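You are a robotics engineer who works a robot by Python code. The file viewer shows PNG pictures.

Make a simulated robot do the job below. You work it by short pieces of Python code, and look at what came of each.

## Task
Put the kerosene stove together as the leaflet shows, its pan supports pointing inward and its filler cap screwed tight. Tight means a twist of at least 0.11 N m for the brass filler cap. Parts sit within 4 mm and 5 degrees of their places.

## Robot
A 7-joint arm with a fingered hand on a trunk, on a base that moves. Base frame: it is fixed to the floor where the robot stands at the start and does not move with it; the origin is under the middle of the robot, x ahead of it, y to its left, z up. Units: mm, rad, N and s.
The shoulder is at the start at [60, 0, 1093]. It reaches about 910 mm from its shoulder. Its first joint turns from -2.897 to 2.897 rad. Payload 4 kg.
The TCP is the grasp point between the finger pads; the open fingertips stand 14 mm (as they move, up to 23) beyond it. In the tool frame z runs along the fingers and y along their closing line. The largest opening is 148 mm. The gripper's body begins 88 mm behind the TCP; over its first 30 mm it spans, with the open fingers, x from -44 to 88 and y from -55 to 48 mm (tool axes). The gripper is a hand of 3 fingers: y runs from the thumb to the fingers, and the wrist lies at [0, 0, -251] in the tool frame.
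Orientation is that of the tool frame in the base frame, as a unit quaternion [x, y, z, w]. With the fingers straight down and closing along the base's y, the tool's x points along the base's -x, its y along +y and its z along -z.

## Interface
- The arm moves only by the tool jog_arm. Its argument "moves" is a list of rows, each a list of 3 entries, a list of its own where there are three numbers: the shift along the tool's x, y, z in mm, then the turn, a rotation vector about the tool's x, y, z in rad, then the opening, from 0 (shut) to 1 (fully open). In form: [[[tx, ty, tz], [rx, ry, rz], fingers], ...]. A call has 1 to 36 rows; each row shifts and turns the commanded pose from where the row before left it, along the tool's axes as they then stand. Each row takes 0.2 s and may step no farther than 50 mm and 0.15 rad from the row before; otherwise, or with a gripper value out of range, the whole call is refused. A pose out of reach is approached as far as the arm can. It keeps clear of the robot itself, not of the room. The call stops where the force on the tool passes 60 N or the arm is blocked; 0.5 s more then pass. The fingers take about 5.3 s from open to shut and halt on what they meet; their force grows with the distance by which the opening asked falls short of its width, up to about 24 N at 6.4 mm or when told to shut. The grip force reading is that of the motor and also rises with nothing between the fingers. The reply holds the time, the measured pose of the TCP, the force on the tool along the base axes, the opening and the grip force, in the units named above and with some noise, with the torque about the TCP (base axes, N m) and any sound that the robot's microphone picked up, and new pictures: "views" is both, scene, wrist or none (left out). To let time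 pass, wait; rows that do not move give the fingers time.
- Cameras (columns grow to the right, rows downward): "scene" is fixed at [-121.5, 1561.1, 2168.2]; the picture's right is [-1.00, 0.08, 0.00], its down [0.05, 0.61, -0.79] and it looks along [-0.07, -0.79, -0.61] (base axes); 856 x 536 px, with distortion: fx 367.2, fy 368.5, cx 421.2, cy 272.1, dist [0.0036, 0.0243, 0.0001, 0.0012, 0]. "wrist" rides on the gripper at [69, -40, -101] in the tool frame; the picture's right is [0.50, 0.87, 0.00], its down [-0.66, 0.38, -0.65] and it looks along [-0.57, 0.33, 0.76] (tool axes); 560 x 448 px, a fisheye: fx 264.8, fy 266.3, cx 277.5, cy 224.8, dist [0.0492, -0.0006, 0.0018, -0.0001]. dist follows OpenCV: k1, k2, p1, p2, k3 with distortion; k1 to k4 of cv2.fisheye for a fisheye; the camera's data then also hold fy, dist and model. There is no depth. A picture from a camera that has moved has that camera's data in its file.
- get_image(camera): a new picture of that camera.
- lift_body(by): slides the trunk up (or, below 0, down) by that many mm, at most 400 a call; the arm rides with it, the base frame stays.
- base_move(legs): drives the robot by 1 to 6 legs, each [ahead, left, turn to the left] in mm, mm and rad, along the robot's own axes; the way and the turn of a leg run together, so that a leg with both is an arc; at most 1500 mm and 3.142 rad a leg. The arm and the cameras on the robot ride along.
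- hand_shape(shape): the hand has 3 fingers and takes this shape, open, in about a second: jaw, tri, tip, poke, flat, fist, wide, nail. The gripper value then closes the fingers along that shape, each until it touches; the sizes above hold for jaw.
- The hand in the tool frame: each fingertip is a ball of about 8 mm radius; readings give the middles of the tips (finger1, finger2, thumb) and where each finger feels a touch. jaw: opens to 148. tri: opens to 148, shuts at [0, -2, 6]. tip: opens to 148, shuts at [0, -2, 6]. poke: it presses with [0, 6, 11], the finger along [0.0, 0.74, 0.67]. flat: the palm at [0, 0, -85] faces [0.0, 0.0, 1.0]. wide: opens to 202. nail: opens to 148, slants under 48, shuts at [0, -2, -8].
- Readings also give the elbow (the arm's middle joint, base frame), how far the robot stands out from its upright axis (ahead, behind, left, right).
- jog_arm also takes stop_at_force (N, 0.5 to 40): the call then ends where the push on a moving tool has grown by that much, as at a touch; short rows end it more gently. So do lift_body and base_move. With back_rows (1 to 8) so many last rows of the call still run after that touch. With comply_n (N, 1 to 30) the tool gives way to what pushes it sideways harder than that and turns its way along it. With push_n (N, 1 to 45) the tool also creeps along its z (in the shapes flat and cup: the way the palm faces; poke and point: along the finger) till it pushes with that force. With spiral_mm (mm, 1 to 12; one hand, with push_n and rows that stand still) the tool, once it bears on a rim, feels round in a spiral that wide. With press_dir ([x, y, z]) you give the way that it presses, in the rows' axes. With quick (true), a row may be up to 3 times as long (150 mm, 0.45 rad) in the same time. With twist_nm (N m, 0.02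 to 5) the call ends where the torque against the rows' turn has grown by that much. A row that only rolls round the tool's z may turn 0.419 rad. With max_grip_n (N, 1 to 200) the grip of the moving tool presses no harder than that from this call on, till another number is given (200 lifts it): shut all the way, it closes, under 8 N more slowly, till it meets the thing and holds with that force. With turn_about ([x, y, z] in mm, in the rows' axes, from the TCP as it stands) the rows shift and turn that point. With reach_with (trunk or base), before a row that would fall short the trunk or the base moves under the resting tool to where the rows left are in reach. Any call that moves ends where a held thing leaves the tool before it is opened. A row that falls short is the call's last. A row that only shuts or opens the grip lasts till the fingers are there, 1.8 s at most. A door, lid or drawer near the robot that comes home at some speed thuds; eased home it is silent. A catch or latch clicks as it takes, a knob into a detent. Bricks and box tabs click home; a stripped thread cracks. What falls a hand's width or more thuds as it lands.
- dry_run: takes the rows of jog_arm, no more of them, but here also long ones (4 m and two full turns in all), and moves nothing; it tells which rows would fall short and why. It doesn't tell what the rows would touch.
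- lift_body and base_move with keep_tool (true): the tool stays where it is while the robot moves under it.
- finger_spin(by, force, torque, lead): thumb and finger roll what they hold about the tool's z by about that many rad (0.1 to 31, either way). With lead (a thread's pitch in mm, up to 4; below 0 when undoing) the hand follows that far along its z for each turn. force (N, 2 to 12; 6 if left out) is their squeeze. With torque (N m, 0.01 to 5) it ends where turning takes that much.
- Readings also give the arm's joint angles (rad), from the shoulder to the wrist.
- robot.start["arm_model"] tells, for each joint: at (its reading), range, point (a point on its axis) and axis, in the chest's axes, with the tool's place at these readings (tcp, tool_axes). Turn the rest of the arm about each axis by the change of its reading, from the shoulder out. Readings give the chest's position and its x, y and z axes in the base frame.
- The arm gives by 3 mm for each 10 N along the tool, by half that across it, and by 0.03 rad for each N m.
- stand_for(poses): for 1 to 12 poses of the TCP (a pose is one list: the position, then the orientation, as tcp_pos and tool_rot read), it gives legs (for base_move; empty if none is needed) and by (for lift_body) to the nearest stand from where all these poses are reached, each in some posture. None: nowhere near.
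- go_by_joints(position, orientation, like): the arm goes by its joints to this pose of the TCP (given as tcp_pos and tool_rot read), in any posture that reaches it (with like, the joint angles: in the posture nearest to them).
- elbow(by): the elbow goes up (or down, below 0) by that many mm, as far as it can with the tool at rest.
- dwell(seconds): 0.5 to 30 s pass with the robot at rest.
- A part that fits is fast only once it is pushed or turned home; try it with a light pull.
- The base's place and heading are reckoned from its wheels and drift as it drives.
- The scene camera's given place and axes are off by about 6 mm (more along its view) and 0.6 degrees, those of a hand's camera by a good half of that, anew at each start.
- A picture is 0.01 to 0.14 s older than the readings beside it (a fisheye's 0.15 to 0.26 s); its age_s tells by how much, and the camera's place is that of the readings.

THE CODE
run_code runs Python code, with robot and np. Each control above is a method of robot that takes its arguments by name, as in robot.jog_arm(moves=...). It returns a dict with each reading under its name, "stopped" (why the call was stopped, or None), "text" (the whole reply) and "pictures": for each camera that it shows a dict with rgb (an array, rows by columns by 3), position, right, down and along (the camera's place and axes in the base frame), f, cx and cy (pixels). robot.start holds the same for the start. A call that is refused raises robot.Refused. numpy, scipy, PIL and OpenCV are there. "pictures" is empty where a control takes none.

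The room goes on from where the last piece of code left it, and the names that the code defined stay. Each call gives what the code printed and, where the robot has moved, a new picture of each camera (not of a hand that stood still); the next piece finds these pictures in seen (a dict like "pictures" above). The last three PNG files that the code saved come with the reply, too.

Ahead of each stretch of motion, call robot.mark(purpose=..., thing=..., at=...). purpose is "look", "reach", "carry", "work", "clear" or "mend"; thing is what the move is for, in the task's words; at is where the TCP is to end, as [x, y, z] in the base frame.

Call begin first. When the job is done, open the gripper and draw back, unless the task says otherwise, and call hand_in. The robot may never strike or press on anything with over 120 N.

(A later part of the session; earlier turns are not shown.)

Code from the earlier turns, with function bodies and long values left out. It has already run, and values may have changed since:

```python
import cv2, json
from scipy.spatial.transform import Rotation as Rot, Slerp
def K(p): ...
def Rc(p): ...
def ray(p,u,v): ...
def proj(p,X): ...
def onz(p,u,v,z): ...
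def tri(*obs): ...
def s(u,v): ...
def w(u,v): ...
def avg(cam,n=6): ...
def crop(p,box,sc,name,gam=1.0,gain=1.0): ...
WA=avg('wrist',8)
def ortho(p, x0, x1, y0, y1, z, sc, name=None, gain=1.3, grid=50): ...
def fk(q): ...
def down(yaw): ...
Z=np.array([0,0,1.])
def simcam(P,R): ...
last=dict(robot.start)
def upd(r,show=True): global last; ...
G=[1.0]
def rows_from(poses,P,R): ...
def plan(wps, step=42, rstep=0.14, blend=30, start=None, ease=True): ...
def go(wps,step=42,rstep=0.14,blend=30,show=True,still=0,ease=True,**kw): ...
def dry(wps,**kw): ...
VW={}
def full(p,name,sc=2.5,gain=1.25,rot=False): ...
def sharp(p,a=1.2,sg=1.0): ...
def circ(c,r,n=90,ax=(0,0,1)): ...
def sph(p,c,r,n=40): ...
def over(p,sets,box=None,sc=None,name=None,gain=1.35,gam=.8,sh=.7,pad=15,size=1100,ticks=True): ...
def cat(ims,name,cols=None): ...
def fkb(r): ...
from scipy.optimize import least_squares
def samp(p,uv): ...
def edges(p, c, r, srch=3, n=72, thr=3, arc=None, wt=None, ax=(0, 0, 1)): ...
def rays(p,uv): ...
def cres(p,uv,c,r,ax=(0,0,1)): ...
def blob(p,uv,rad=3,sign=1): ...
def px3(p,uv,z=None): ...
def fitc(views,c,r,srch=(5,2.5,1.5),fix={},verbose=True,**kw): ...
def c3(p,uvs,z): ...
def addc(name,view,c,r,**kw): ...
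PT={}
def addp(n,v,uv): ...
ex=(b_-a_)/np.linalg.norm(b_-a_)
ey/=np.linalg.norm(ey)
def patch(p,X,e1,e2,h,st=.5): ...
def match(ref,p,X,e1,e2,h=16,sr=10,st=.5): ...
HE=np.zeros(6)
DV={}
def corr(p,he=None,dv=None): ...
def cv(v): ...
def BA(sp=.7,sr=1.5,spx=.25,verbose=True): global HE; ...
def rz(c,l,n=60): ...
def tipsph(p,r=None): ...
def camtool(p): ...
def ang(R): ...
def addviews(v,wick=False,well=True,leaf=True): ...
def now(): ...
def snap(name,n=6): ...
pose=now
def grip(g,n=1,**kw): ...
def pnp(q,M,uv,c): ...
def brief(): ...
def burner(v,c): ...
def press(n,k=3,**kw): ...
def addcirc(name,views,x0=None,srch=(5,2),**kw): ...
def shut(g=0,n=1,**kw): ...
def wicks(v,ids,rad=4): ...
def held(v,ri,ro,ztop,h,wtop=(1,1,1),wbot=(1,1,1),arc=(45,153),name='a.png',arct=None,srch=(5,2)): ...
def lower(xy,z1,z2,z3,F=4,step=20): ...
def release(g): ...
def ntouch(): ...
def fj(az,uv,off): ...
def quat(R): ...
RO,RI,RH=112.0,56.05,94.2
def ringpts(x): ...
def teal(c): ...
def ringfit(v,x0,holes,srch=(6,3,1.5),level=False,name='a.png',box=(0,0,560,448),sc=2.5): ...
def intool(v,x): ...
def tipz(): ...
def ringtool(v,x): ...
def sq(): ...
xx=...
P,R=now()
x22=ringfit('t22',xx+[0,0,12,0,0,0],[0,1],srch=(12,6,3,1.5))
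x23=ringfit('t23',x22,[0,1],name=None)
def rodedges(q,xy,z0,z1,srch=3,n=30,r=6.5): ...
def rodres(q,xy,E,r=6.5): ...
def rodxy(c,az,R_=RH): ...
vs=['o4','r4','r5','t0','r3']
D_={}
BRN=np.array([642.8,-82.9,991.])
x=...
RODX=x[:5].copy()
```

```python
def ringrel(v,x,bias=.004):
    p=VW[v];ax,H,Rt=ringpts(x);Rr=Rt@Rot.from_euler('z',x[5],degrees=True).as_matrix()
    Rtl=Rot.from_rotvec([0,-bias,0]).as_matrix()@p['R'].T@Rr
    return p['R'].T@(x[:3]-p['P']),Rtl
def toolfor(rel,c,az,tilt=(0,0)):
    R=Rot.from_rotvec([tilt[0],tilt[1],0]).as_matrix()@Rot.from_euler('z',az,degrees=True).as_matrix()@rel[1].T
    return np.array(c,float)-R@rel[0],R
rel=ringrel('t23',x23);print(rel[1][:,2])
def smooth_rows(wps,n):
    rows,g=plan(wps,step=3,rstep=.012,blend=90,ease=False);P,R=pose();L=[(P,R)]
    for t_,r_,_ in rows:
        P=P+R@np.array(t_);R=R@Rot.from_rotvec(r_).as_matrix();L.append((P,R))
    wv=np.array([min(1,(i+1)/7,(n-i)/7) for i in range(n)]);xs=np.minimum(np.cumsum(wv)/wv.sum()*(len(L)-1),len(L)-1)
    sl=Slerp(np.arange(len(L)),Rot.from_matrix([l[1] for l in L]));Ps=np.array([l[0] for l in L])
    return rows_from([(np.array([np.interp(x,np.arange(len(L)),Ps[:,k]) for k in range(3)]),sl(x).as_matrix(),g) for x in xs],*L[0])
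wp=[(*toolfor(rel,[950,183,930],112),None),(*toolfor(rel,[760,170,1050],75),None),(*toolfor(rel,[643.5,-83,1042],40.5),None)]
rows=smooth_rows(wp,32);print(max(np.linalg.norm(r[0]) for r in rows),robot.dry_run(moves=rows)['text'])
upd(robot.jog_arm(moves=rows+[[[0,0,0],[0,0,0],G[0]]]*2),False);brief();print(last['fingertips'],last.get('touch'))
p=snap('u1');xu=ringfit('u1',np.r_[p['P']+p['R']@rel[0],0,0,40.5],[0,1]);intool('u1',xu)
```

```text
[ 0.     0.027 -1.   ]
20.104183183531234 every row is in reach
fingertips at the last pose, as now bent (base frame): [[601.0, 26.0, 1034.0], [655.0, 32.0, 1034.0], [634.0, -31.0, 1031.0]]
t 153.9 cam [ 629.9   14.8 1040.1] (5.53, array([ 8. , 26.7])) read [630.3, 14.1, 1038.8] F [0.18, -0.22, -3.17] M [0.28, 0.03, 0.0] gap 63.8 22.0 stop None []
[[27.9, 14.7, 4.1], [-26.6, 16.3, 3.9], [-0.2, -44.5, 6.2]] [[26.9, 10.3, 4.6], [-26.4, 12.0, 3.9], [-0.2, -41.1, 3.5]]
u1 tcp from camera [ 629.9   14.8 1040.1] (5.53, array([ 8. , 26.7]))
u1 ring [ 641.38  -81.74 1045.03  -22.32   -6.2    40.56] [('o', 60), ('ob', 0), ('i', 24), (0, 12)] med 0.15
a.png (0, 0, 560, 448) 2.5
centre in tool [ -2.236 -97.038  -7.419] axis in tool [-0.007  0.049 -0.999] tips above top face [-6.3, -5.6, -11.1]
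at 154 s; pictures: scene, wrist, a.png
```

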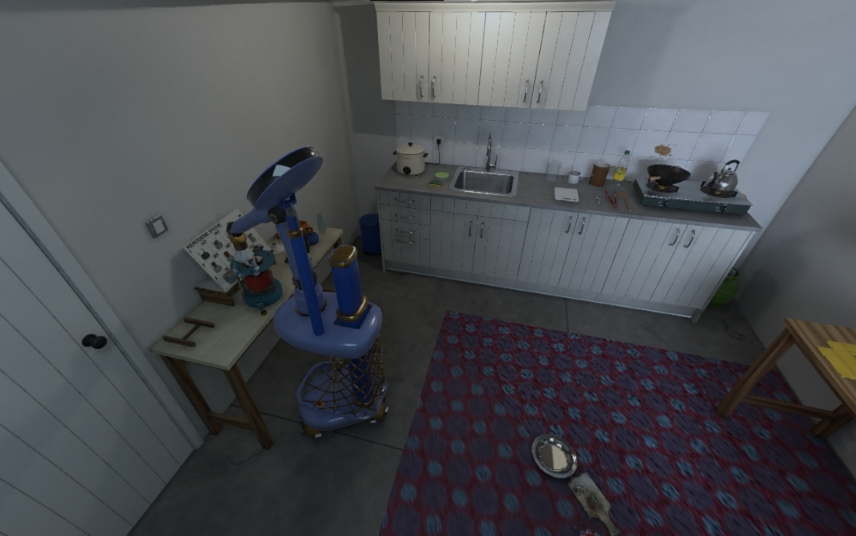

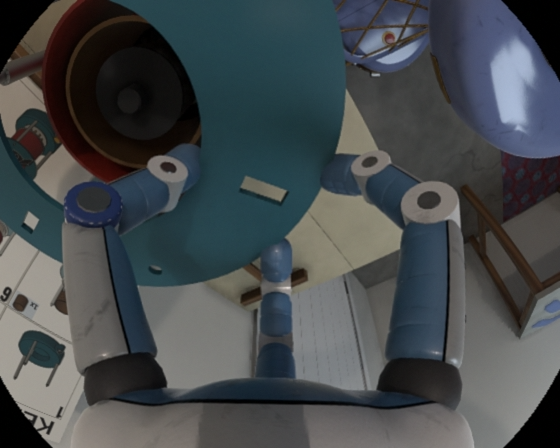

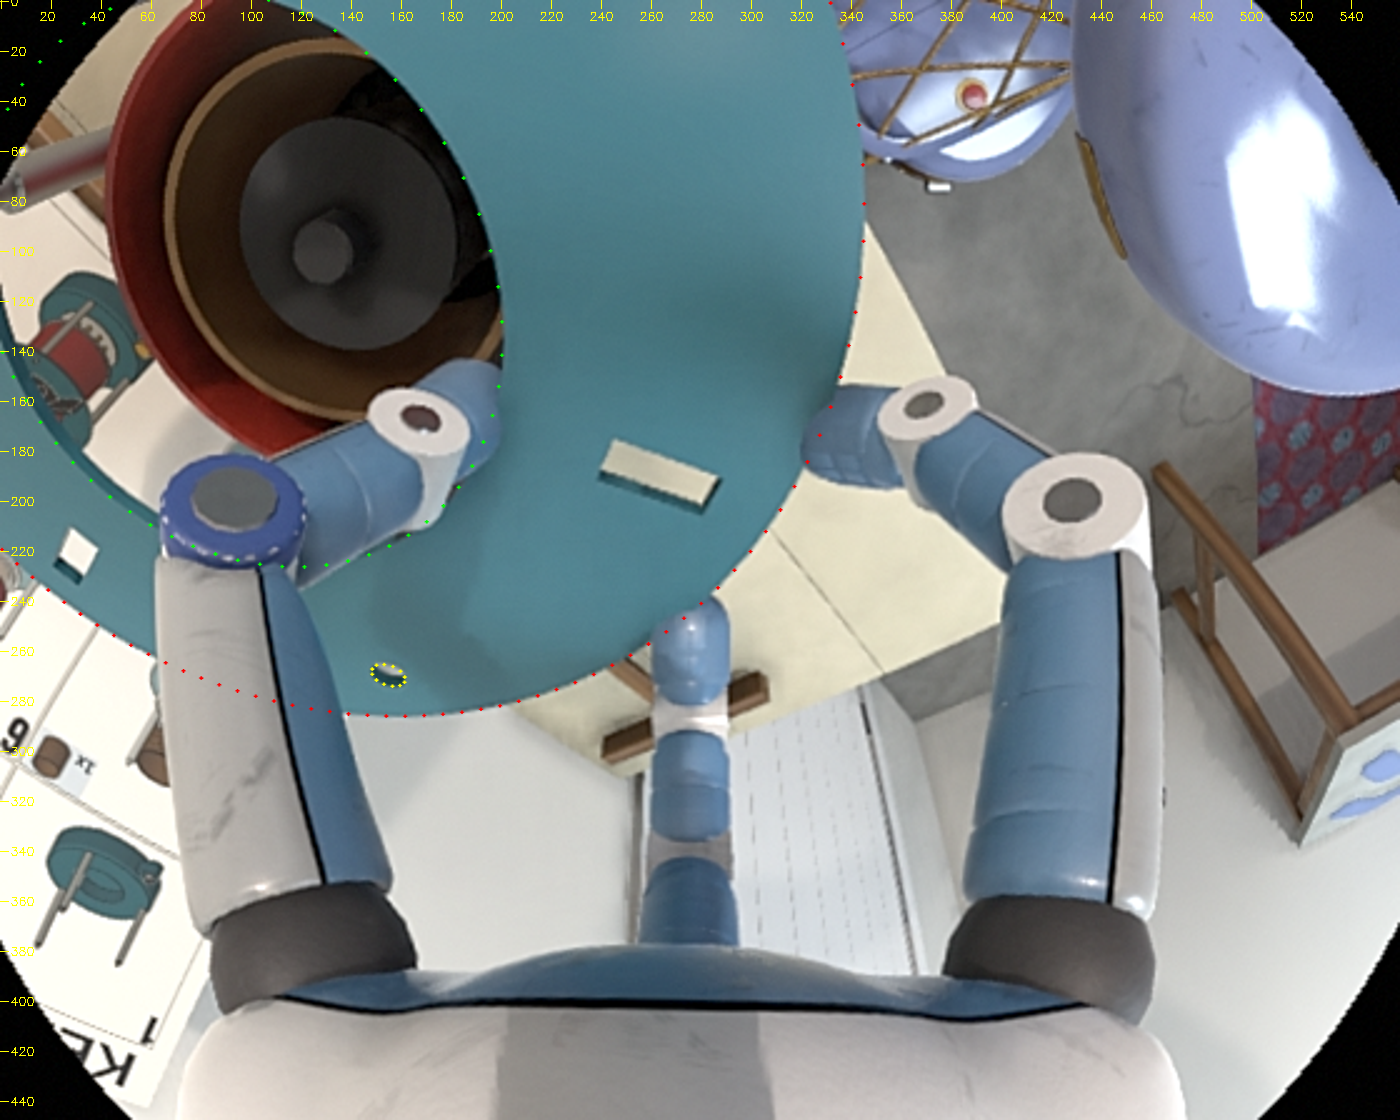

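```python
DV['r5']=x[5:].reshape(-1,6)[2];DV['t0']=x[5:].reshape(-1,6)[3]
REDO,_=fitc([cv('r5'),cv('t0')],[641.8,-81.5,995],67.4,srch=(2,1.5),wt=(-.3,.5,.5),arc=[(200,60)])
SPR,_=fitc([cv('r5'),cv('t0')],[642.5,-83,985],30,srch=(3,1.5),wt=(0,0,-1),thr=2)
PINS=np.array(rodxy(BRN[:2]+RODX[:2],RODX[2]));SC=BRN[:2]+RODX[:2]
def locate(v,arcb=(215,35),arcr=(240,15),leaf=True,rod=True,name='a.png'):
    dv=np.zeros(6);LP=[]
    if leaf:
        for k in PT:
            if k[0]=='L' and PT[k]['x'] is not None:
                uv=proj(corr(VW[v]),PT[k]['x'])[0]
                if 10<uv[0]<550 and 10<uv[1]<380:
                    sc,m=match(cv('w3'),corr(VW[v]),PT[k]['x'],ex,ey,h=13)
                    if sc>.9: LP.append((PT[k]['x'],m))
    for s_ in(6,2.5,1.5):
        q=corr(VW[v],HE,dv)
        eb=edges(q,BRN,45.5,s_,120,wt=(1,0,-.3),arc=[arcb]);er=edges(q,REDO[:3],REDO[3],s_,120,wt=(-.3,.5,.5),arc=[arcr]) if arcr else np.zeros((0,2))
        ec=rodedges(q,PINS[2],960,998,s_,r=7) if rod and s_<3 else []
        def f(d):
            q=corr(VW[v],HE,d);return np.concatenate([cres(q,eb,BRN,45.5),cres(q,er,REDO[:3],REDO[3]),rodres(q,PINS[2],ec,7)*.5,d[3:]*.2]+[(proj(q,X)[0]-m)*.5 for X,m in LP])
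        o=least_squares(f,dv,loss='soft_l1',f_scale=max(.3,s_/6));dv=o.x
    DV[v]=dv;print(v,'dv',dv.round(2),len(eb),len(er),len(LP),np.median(abs(o.fun)).round(2));q=cv(v)
    if name: over(q,[circ(BRN,45.5),circ(REDO[:3],REDO[3]),circ(SPR[:3],SPR[3])]+[np.vstack([circ(np.r_[p_,1012.5],2.3,10),circ(np.r_[p_,1002.5],7,16)]) for p_ in PINS],(0,0,360,300),4,name,gain=1.8)
def ringerr(v):
    p=VW[v];x=ringfit(v,np.r_[p['P']+p['R']@rel[0]+DV[v][:3],0,0,40.5],[0,1],name=None);ax,H,Rt=ringpts(x)
    print('hole-pin',[np.r_[h[:2]-p_,h[2]].round(1) for h,p_ in zip(H,PINS)]);return x
locate('u1');xs1=ringerr('u1')
```

```text
[641.99 -82.1  994.11  67.73] n [35, 32] med 0.12
[641.6  -81.77 985.87  29.95] n [71, 71] med 0.12
u1 dv [ 0.51 -1.08 -0.85 -0.8   2.52 -8.03] 60 38 2 0.13
a.png (0, 0, 360, 300) 4
u1 ring [ 641.28  -83.46 1043.9   -23.33   -4.86   40.09] [('o', 60), ('ob', 0), ('i', 24), (0, 12)] med 0.15
hole-pin [array([  -2.4,   -0.4, 1042.8]), array([  -2.6,    0.7, 1042.7]), array([  -3.4,    0. , 1046.1])]
at 154 s; pictures: a.png
```

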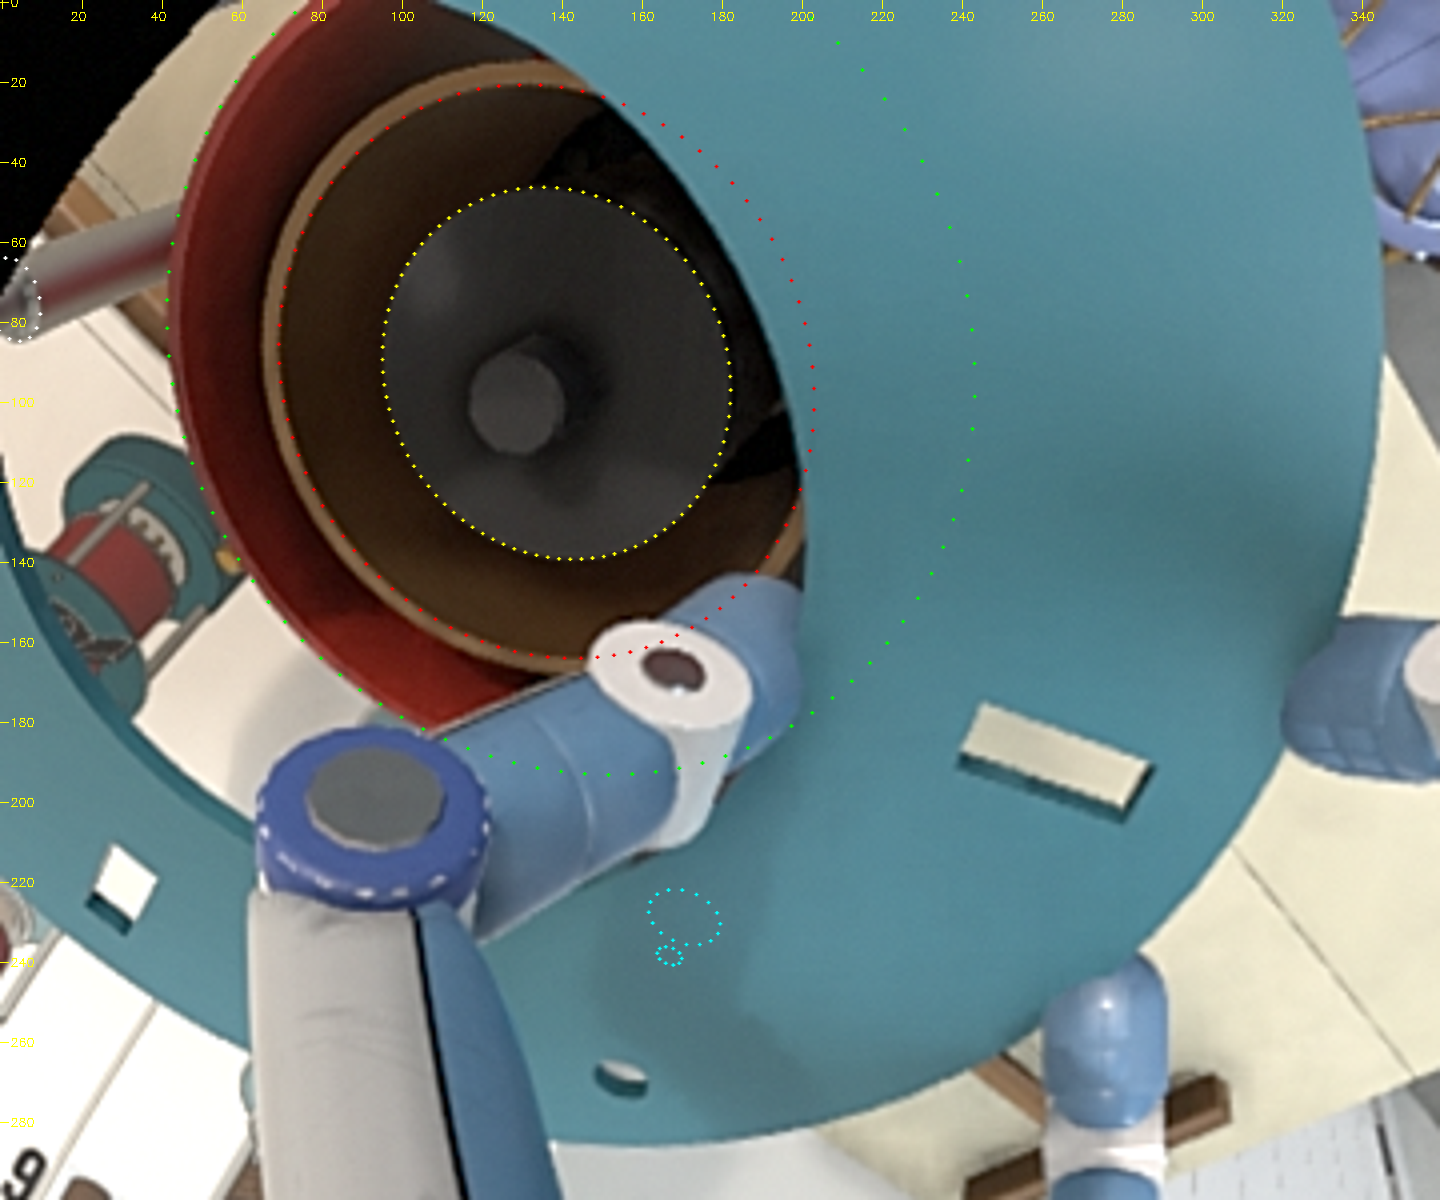

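```python
def ringmove(xs,z,bias=.004):
    P,R=now();ax,H,Rt=ringpts(xs);Rr=Rot.from_rotvec(-bias*R[:,1]).as_matrix()@Rt@Rot.from_euler('z',xs[5],degrees=True).as_matrix()
    dR=Rot.from_euler('z',RODX[2],degrees=True).as_matrix()@Rr.T
    return np.r_[SC,z]+dR@(P-xs[:3]),dR@R
go([(*ringmove(xs1,1020.5),None)],step=7,show=False,still=2);brief()
snap('u2');locate('u2',arcr=(260,15),rod=False);xs2=ringerr('u2')
```

```text
t 155.4 cam [ 631.9   14.1 1015.9] (5.41, array([-1.5, 44.2])) read [631.1, 13.6, 1017.4] F [-0.01, 0.02, -3.16] M [0.25, 0.04, -0.01] gap 63.8 21.8 stop None []
u2 tcp from camera [ 631.9   14.1 1016. ] (5.41, array([-1.5, 44.2]))
u2 dv [-0.07 -1.56  1.33  0.58  0.91  0.18] 54 26 1 0.11
a.png (0, 0, 360, 300) 4
u2 ring [ 643.2   -83.81 1019.99   -4.44    0.9    40.61] [('o', 61), ('ob', 0), ('i', 24), (0, 12)] med 0.13
hole-pin [array([  -1. ,   -0.1, 1019.7]), array([  -0.9,   -0.5, 1019.9]), array([  -0.6,   -0.2, 1020.4])]
at 155 s; pictures: scene, wrist, a.png
```

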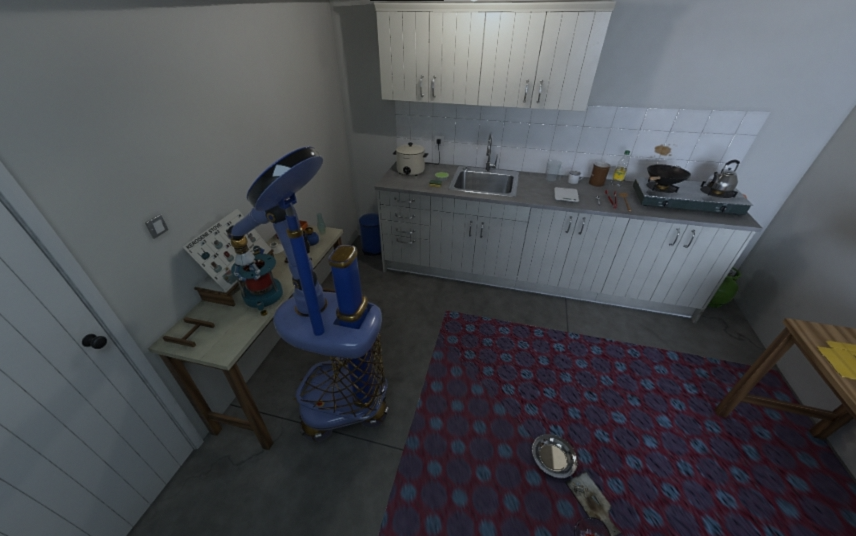

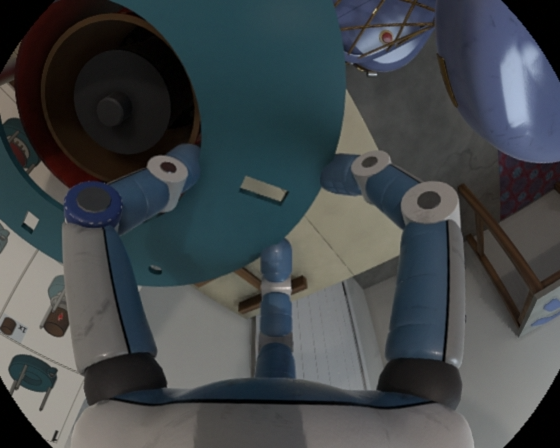

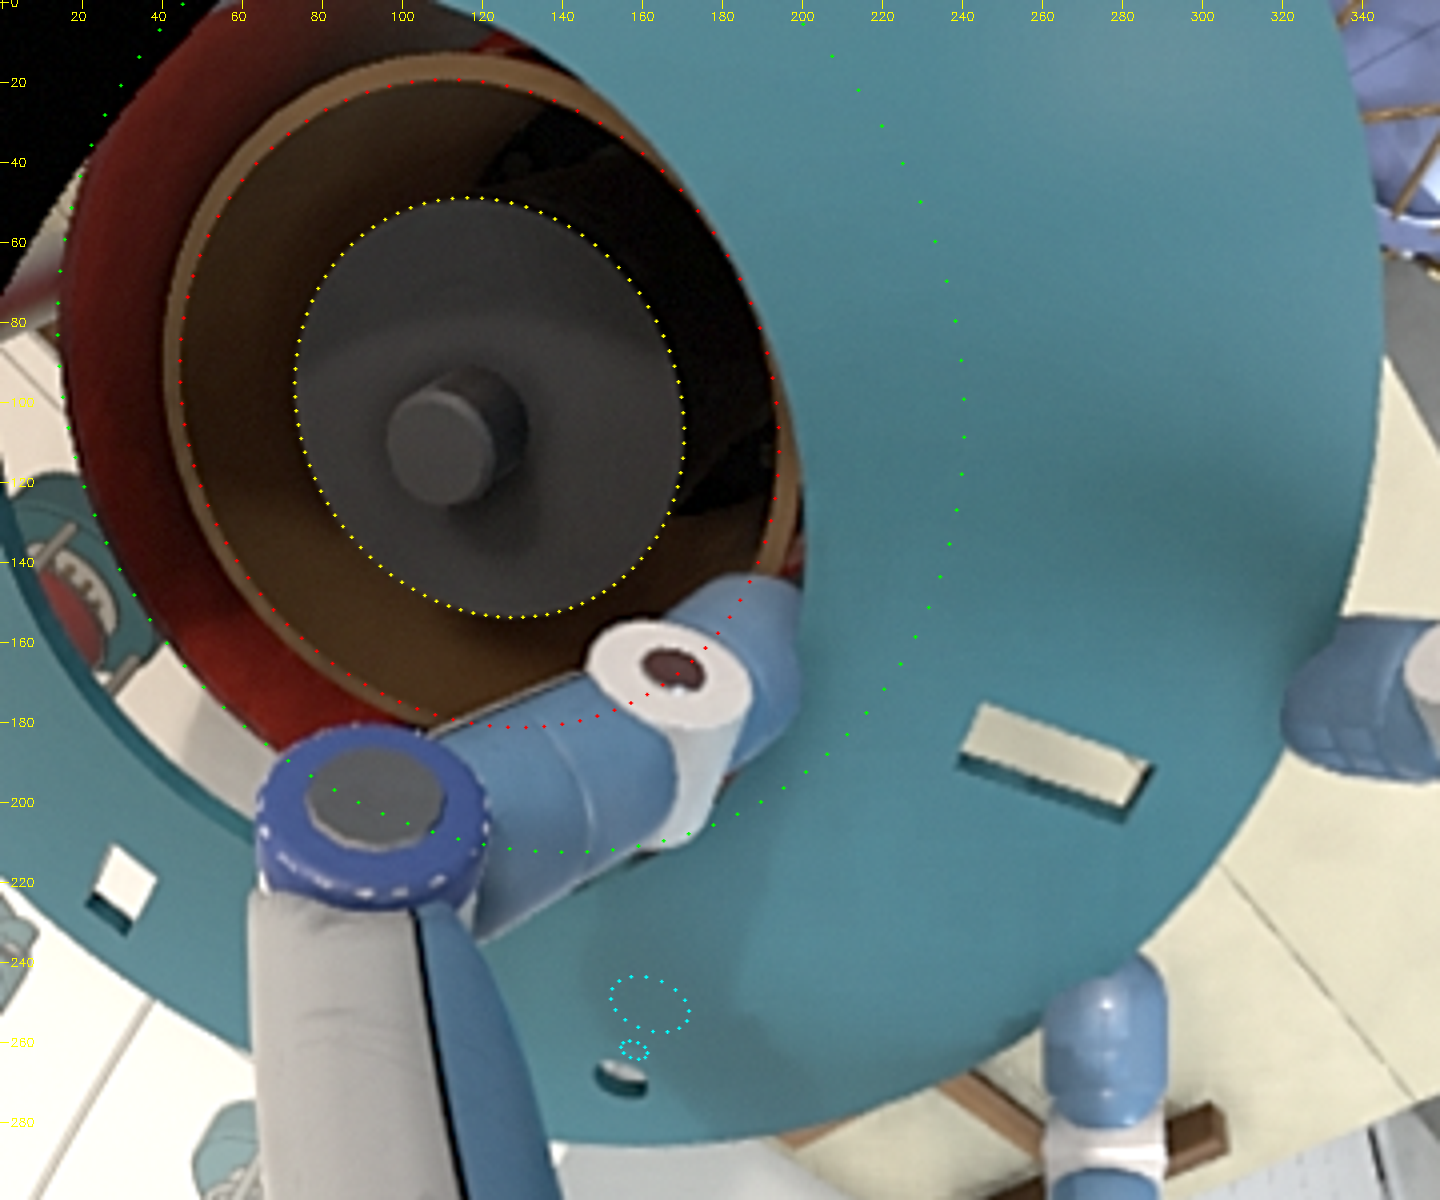

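```python
P,R=now()
go([(P+[.6,.2,-3],None,None),(P+[.6,.2,-14.5],None,None)],step=2.5,blend=0,ease=False,show=False,stop_at_force=2.5,still=1);brief();print(last['fingertips'],last.get('touch'))
snap('u3');locate('u3',arcb=(150,35),arcr=None,rod=False);xs3=ringerr('u3')
```

```text
t 157.6 cam [ 631.9   13.7 1004.1] (5.56, array([-0.5, 42.6])) read [632.0, 13.6, 1002.9] F [0.4, -0.5, -1.7] M [0.26, 0.01, 0.11] gap 63.7 21.8 stop stopped in row 7: the force on the tool changed by as much as was asked; the commanded pose now lies on the row's line, as far along as the tool got []
[[27.9, 14.7, 4.1], [-26.6, 16.3, 3.9], [-0.8, -44.3, 5.0]] [[26.7, 9.2, 4.5], [-26.6, 11.7, 3.7], [-0.4, -40.3, 1.8]]
u3 tcp from camera [ 631.9   13.7 1004. ] (5.56, array([-0.5, 42.6]))
u3 dv [-0.09 -0.94 -0.49 -0.23  0.86 -0.2 ] 68 0 1 0.06
a.png (0, 0, 360, 300) 4
u3 ring [ 643.54  -83.68 1008.72  -24.08    2.79   40.74] [('o', 58), ('ob', 0), ('i', 24), (0, 12)] med 0.12
hole-pin [array([  -0.8,    0.2, 1007. ]), array([  -0.7,   -0.6, 1008.2]), array([  -0.1,   -0. , 1010.9])]
at 158 s; pictures: scene, wrist, a.png
```

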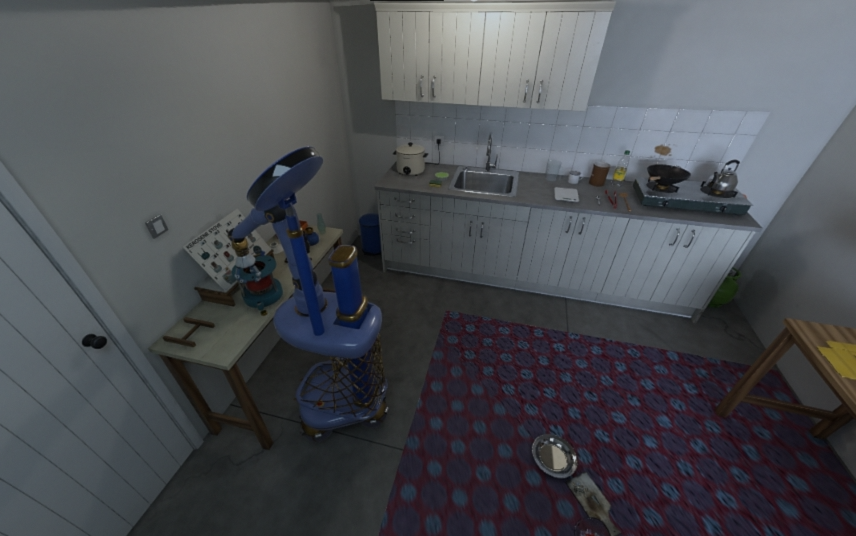

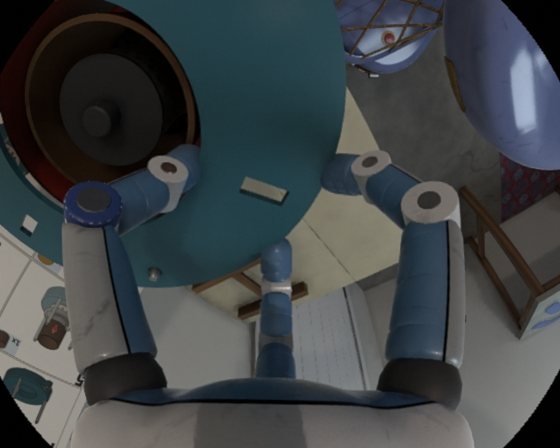

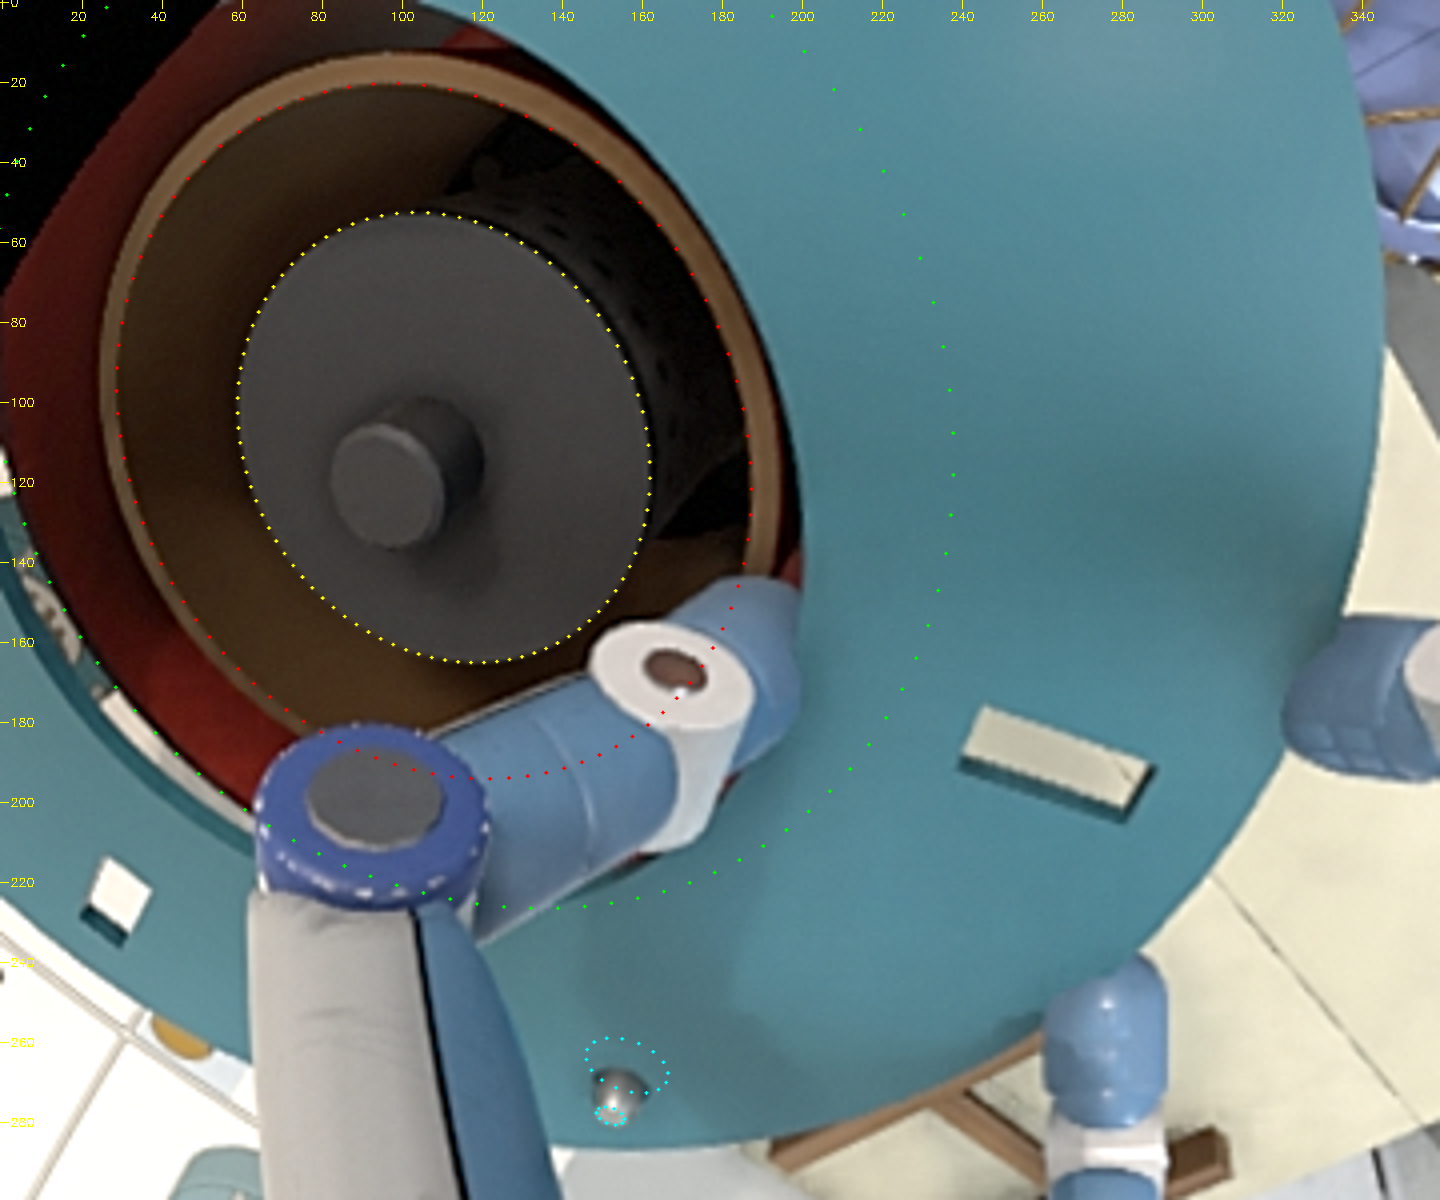

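```python
robot.mark(purpose='clear',thing='top ring',at=[632,14,1060])
P,R=now()
go([(P+[0,0,1.5],None,None)],step=3,show=False)
release(.55)
go([(P+[0,0,55],None,.55)],step=20,show=False,still=1);brief()
snap('u4');locate('u4',arcb=(150,35),arcr=None,rod=False,name=None)
xs4=ringfit('u4',np.r_[SC,1006.5,0,0,40.5],[],name='a.png')
def planeview(p,O,e1,e2,a,b,sc=7,gain=2.2):
    A,B=np.meshgrid(np.arange(a[0],a[1],1/sc),np.arange(b[1],b[0],-1/sc));uv=proj(p,O+A.reshape(-1,1)*e1+B.reshape(-1,1)*e2)
    im=np.clip(255*(np.clip(samp(p,uv),0,255)*gain/255)**.8,0,255).reshape(*A.shape,3).astype(np.uint8).copy();g=im.copy()
    for k in range(-(-a[0]//10)*10,a[1],10): c=int((k-a[0])*sc);cv2.line(g,(c,0),(c,im.shape[0]),(255,255,0),1);cv2.putText(g,str(k),(c+2,12),0,.4,(255,0,0),1);cv2.putText(im,str(k),(c+2,12),0,.4,(255,0,0),1)
    for k in range(-(-b[0]//10)*10,b[1],10): r=int((b[1]-k)*sc);cv2.line(g,(0,r),(im.shape[1],r),(255,255,0),1);cv2.putText(g,str(k),(2,r-2),0,.4,(255,0,0),1);cv2.putText(im,str(k),(2,r-2),0,.4,(255,0,0),1)
    return cv2.addWeighted(im,.8,g,.2,0)
h1=np.array([461,-408.8,844.5]);n1=np.array([483.2,-354.2,844.5]);e1=(n1-h1)/np.linalg.norm(n1-h1);en=np.cross(e1,Z)
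cat([planeview(q,h1-4*en+k*48*en,e1,Z,(-10,70),(-40,15),6) for q,k in[(corr(WA),0),(corr(WA),1),(cv('w2'),1),(cv('w2'),2),(cv('d2'),0),(cv('d2'),2),(cv('d1'),0),(cv('d1'),2),(cv('g1'),1)]],'b.png',3)
```

```text
t 159.6 cam [ 632.6   14.4 1003.8] (5.52, array([-2. , 44.3])) read [631.4, 13.0, 1004.9] F [0.13, 0.18, -0.71] M [0.01, -0.01, 0.01] gap 81.6 0.0 stop None []
t 161.4 cam [ 631.6   14.4 1058.6] (5.58, array([-1.9, 45.4])) read [631.5, 13.2, 1059.7] F [0.9, 0.1, 0.5] M [0.01, 0.0, 0.02] gap 81.2 0.0 stop None []
u4 tcp from camera [ 631.6   14.4 1058.6] (5.58, array([-1.9, 45.4]))
u4 dv [-0.74 -1.49  0.67 -0.41  0.2  -1.39] 79 0 2 0.08
u4 ring [ 643.63  -83.46 1007.24   -0.01    9.75   40.5 ] [('o', 77), ('ob', 0), ('i', 31)] med 0.14
a.png (0, 0, 560, 448) 2.5
at 161 s; pictures: scene, wrist, a.png, b.png
```

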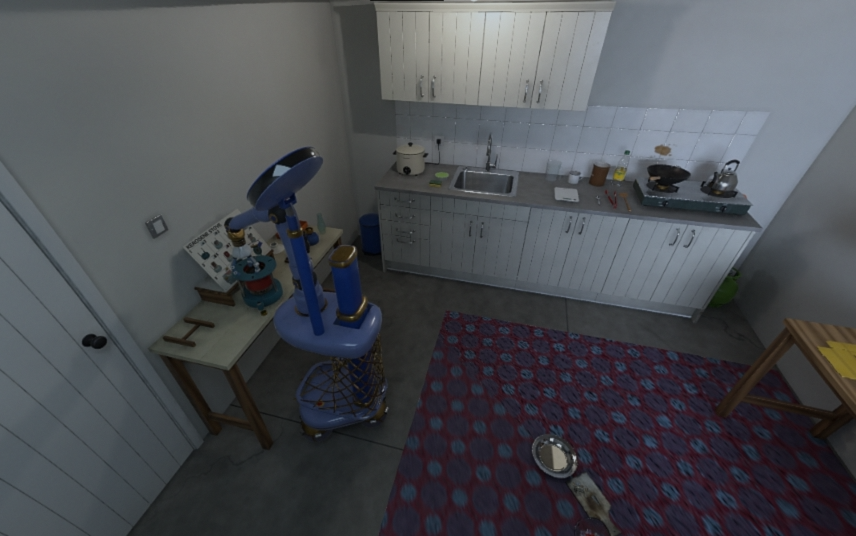

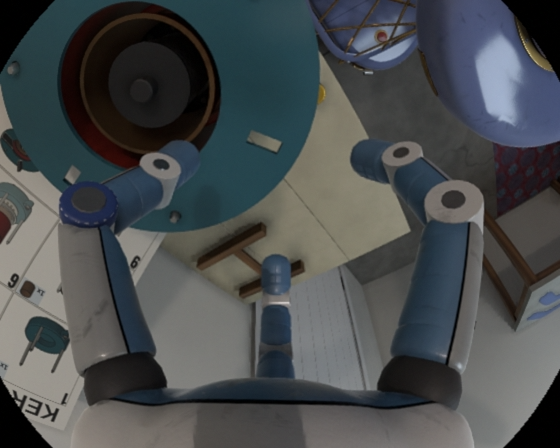

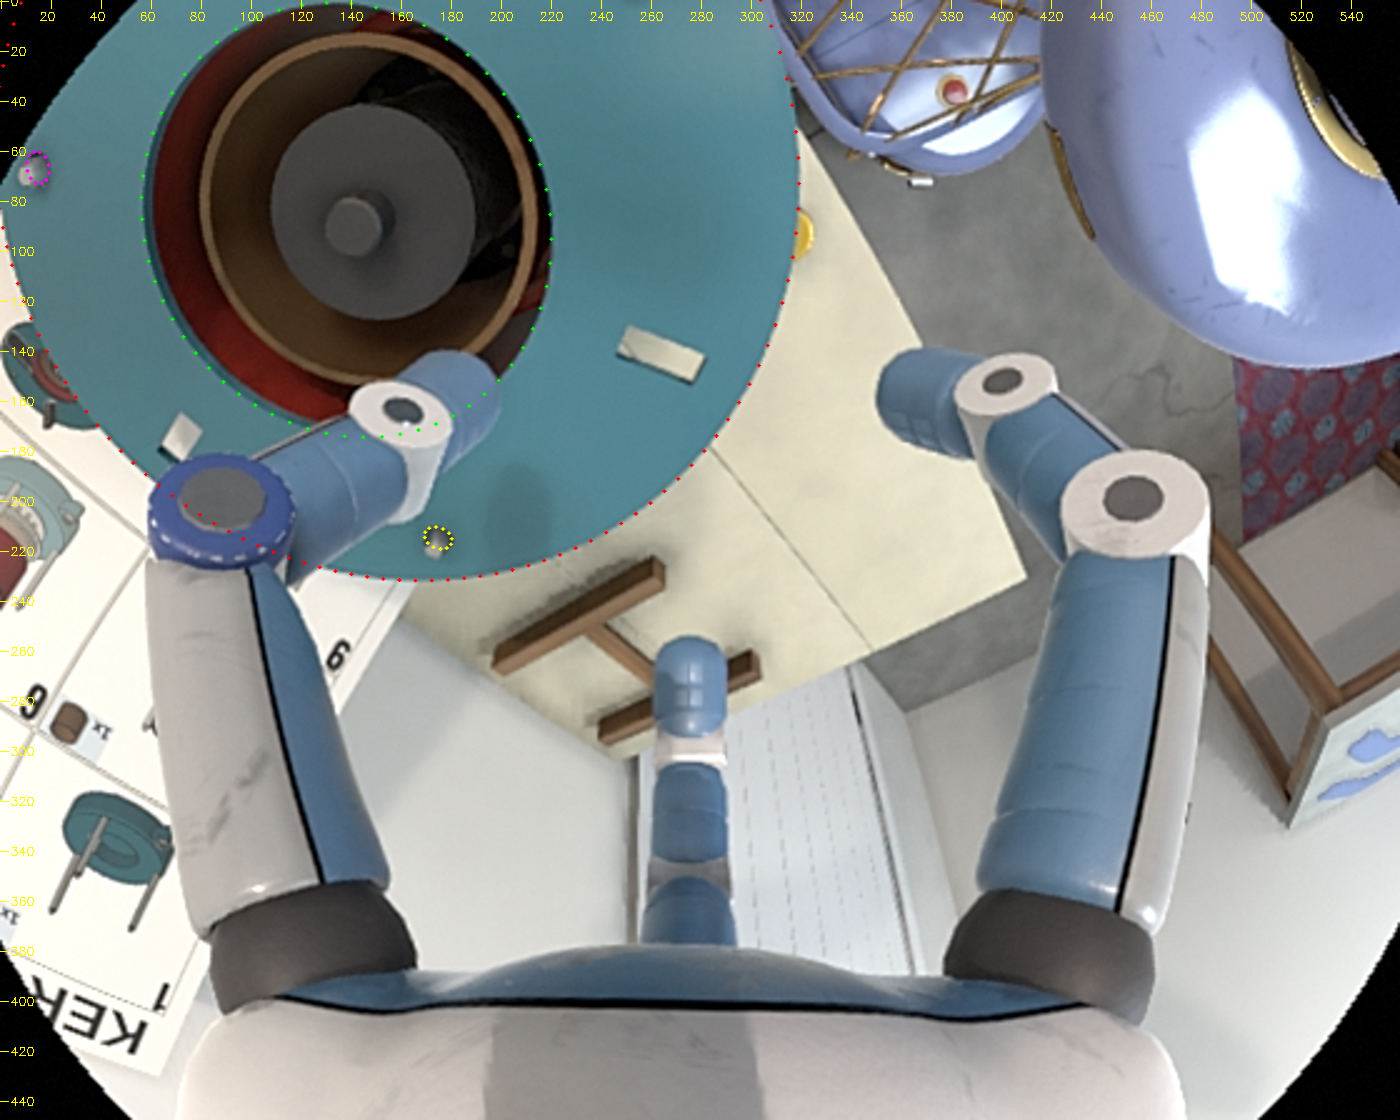

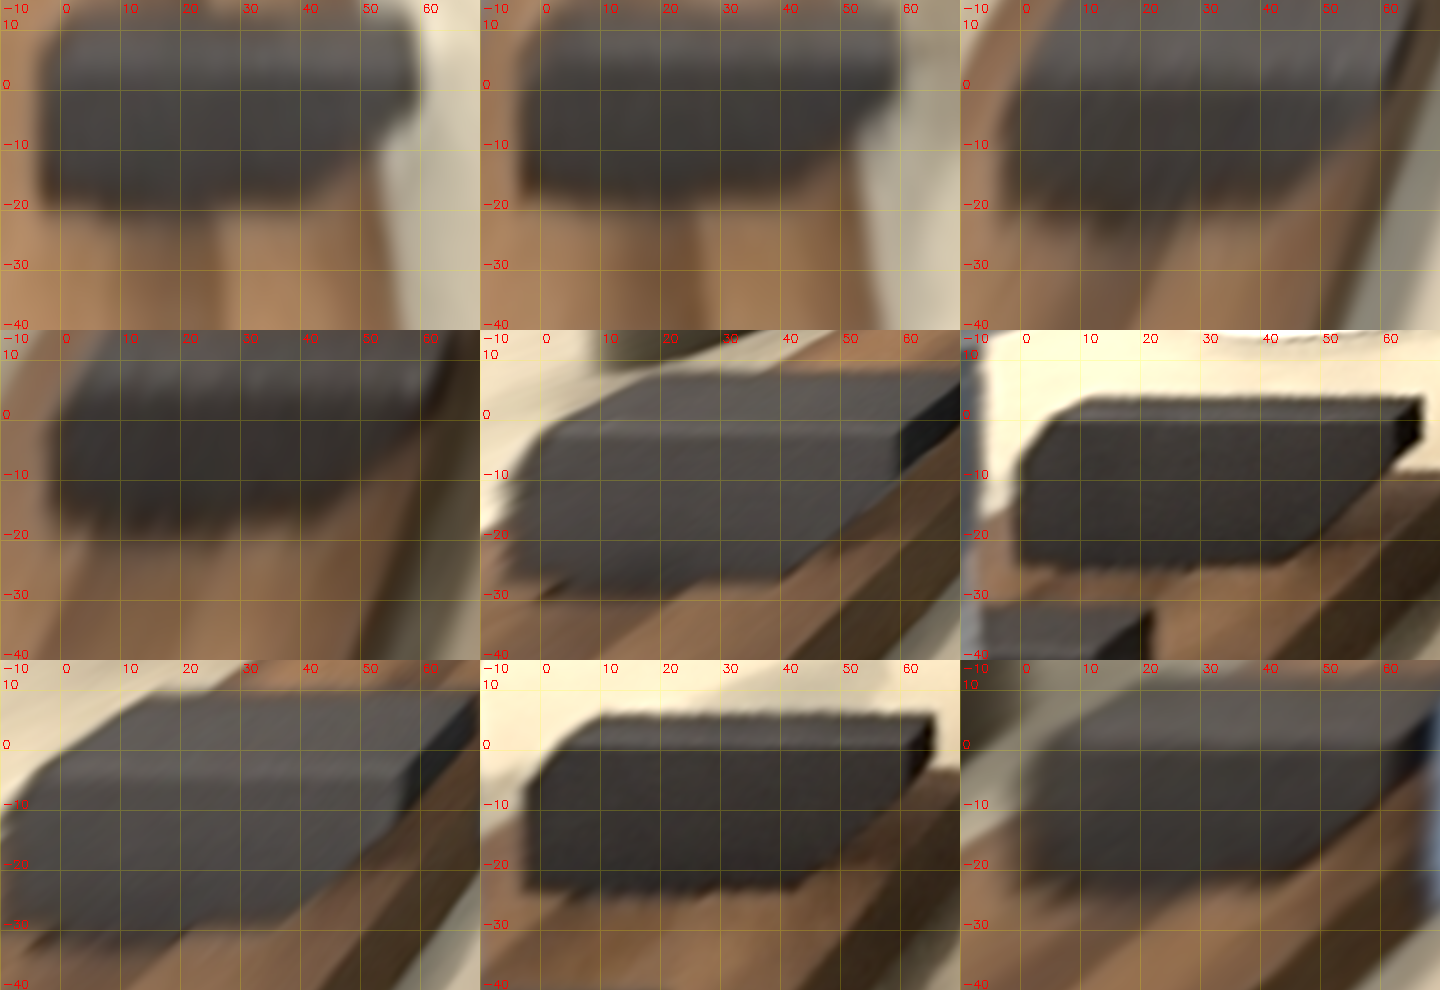

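```python
print('bottle',tri((cv('w2'),24,77),(corr(WA),58,178),(cv('w1'),48,170)))
print(np.degrees(np.arctan2(e1[1],e1[0])))
# support model: origin on top face at the grip station, x toward nose
PROF=np.array([[40,0],[-17,0],[-22,-6],[-22,-24],[21,-24],[40,-7]],float);TH=8.
Sp=[np.r_[n1-40*e1+48*k*en,0,0,np.degrees(np.arctan2(e1[1],e1[0]))] for k in range(3)];print(Sp)
def sR(x): return Rot.from_euler('z',x[5],degrees=True).as_matrix()@Rot.from_rotvec(np.radians([x[3],x[4],0])).as_matrix()
def segs(prof,th):
    S=[];n=len(prof);nr=[]
    for i in range(n):
        d=prof[(i+1)%n]-prof[i];nr.append(np.array([d[1],0,-d[0]])/np.linalg.norm(d))
    for i in range(n):
        a,b=prof[i],prof[(i+1)%n]
        for sg in(1,-1): S.append((np.array([a[0],sg*th/2,a[1]]),np.array([b[0],sg*th/2,b[1]]),nr[i],np.array([0,sg,0.])))
        S.append((np.array([a[0],-th/2,a[1]]),np.array([a[0],th/2,a[1]]),nr[i],nr[i-1]))
    return S
def grey(c): return (abs(c[2]-c[0])<.2*c[1]+3)&(c[1]<85)
def supfit(v,x0,srch=(6,3,1.5),level=False,name='a.png',prof=None,extra=[]):
    q=cv(v);x=np.array(x0,float);S=segs(PROF if prof is None else prof,TH)
    for s_ in srch:
        R=sR(x);cam=R.T@(q['position']-x[:3]);O=[];ss=np.arange(-s_,s_+.01,.1);Vv=[]
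        for a,b,n1_,n2_ in S:
            f1,f2=n1_@(cam-a)>0,n2_@(cam-a)>0
            if not(f1 or f2): continue
            L=np.linalg.norm(b-a);d=(b-a)/L
            for t in np.arange(1.2,L-1,1.4):
                X=a+t*d;Vv.append(X);A,B=proj(q,[x[:3]+R@X,x[:3]+R@(X+d)]);k=np.array([B[1]-A[1],A[0]-B[0]]);k/=np.linalg.norm(k)
                uv=A+np.outer(ss,k);g=np.linalg.norm(np.sqrt(abs(samp(q,uv+.5*k)))-np.sqrt(abs(samp(q,uv-.5*k))),axis=1)
                pk=[j for j in range(1,len(ss)-1) if g[j]>=g[j-1] and g[j]>g[j+1] and g[j]>.35]
                ok=[]
                for j in pk:
                    c1,c2=samp(q,np.array([uv[j]+1.7*k,uv[j]-1.7*k]));ng=int(grey(c1))+int(grey(c2));blue=any(c[2]>1.3*c[1] for c in(c1,c2))
                    if ng==(2 if f1 and f2 else 1) and not blue: ok.append(j)
                if ok: j=max(ok,key=lambda j:g[j]/(1+(ss[j]/s_)**2));O.append((X,k,uv[j]))
        Xs=np.array([o[0] for o in O]);Ks=np.array([o[1] for o in O]);Us=np.array([o[2] for o in O])
        f=lambda y:np.r_[((proj(q,y[:3]+Xs@sR(y).T)-Us)*Ks).sum(1),np.repeat(y[3:5],20)*(1 if level else .005)]
        o=least_squares(f,x,loss='soft_l1',f_scale=.3);x=o.x
    print(v,'support',x.round(2),len(O),np.median(abs(o.fun[:len(O)])).round(2))
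    if name: over(q,[x[:3]+np.array(Vv)@sR(x).T,px3(q,Us)]+extra,name=name,gain=2.2,pad=25,size=1000)
    return x
def gripfor(x,dz=0):
    R=down(x[5]-180);return x[:3]+[0,0,-8.5+dz]+3.5*R[:,1],R
Pg,Rg=gripfor(Sp[0])
robot.mark(purpose='reach',thing='pan support',at=Pg.tolist())
go([([560,-190,1065],down(-50),.38),(Pg+[0,0,150],down(-105),.22),(Pg+[0,0,38],Rg,.19)],step=32,blend=60,show=False,still=2);brief();print(last['joint angles'])
snap('p1');x1=supfit('p1',Sp[0],level=True)
```

```text
bottle (array([ 475. , -511.5,  956.8]), [1.0, 1.7, 2.0])
67.87366519062674
[array([ 468.134, -391.254,  844.5  ,    0.   ,    0.   ,   67.874]), array([ 512.599, -409.333,  844.5  ,    0.   ,    0.   ,   67.874]), array([ 557.064, -427.413,  844.5  ,    0.   ,    0.   ,   67.874])]
t 165.9 cam [ 471.5 -394.9  874.5] (-111.86, array([-3. , -2.8])) read [472.9, -395.3, 874.2] F [0.48, -0.24, -0.24] M [0.02, 0.01, -0.02] gap 30.0 0.1 stop None []
[0.834, 0.906, -0.232, 1.271, 0.213, 0.986, -1.045]
p1 tcp from camera [ 471.5 -394.9  874.5] (-111.86, array([-3. , -2.8]))
p1 support [ 467.82 -389.37  845.18    0.04    0.04   67.31] 128 0.34
a.png (222, 73, 341, 214) 7
at 166 s; pictures: scene, wrist, a.png
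```

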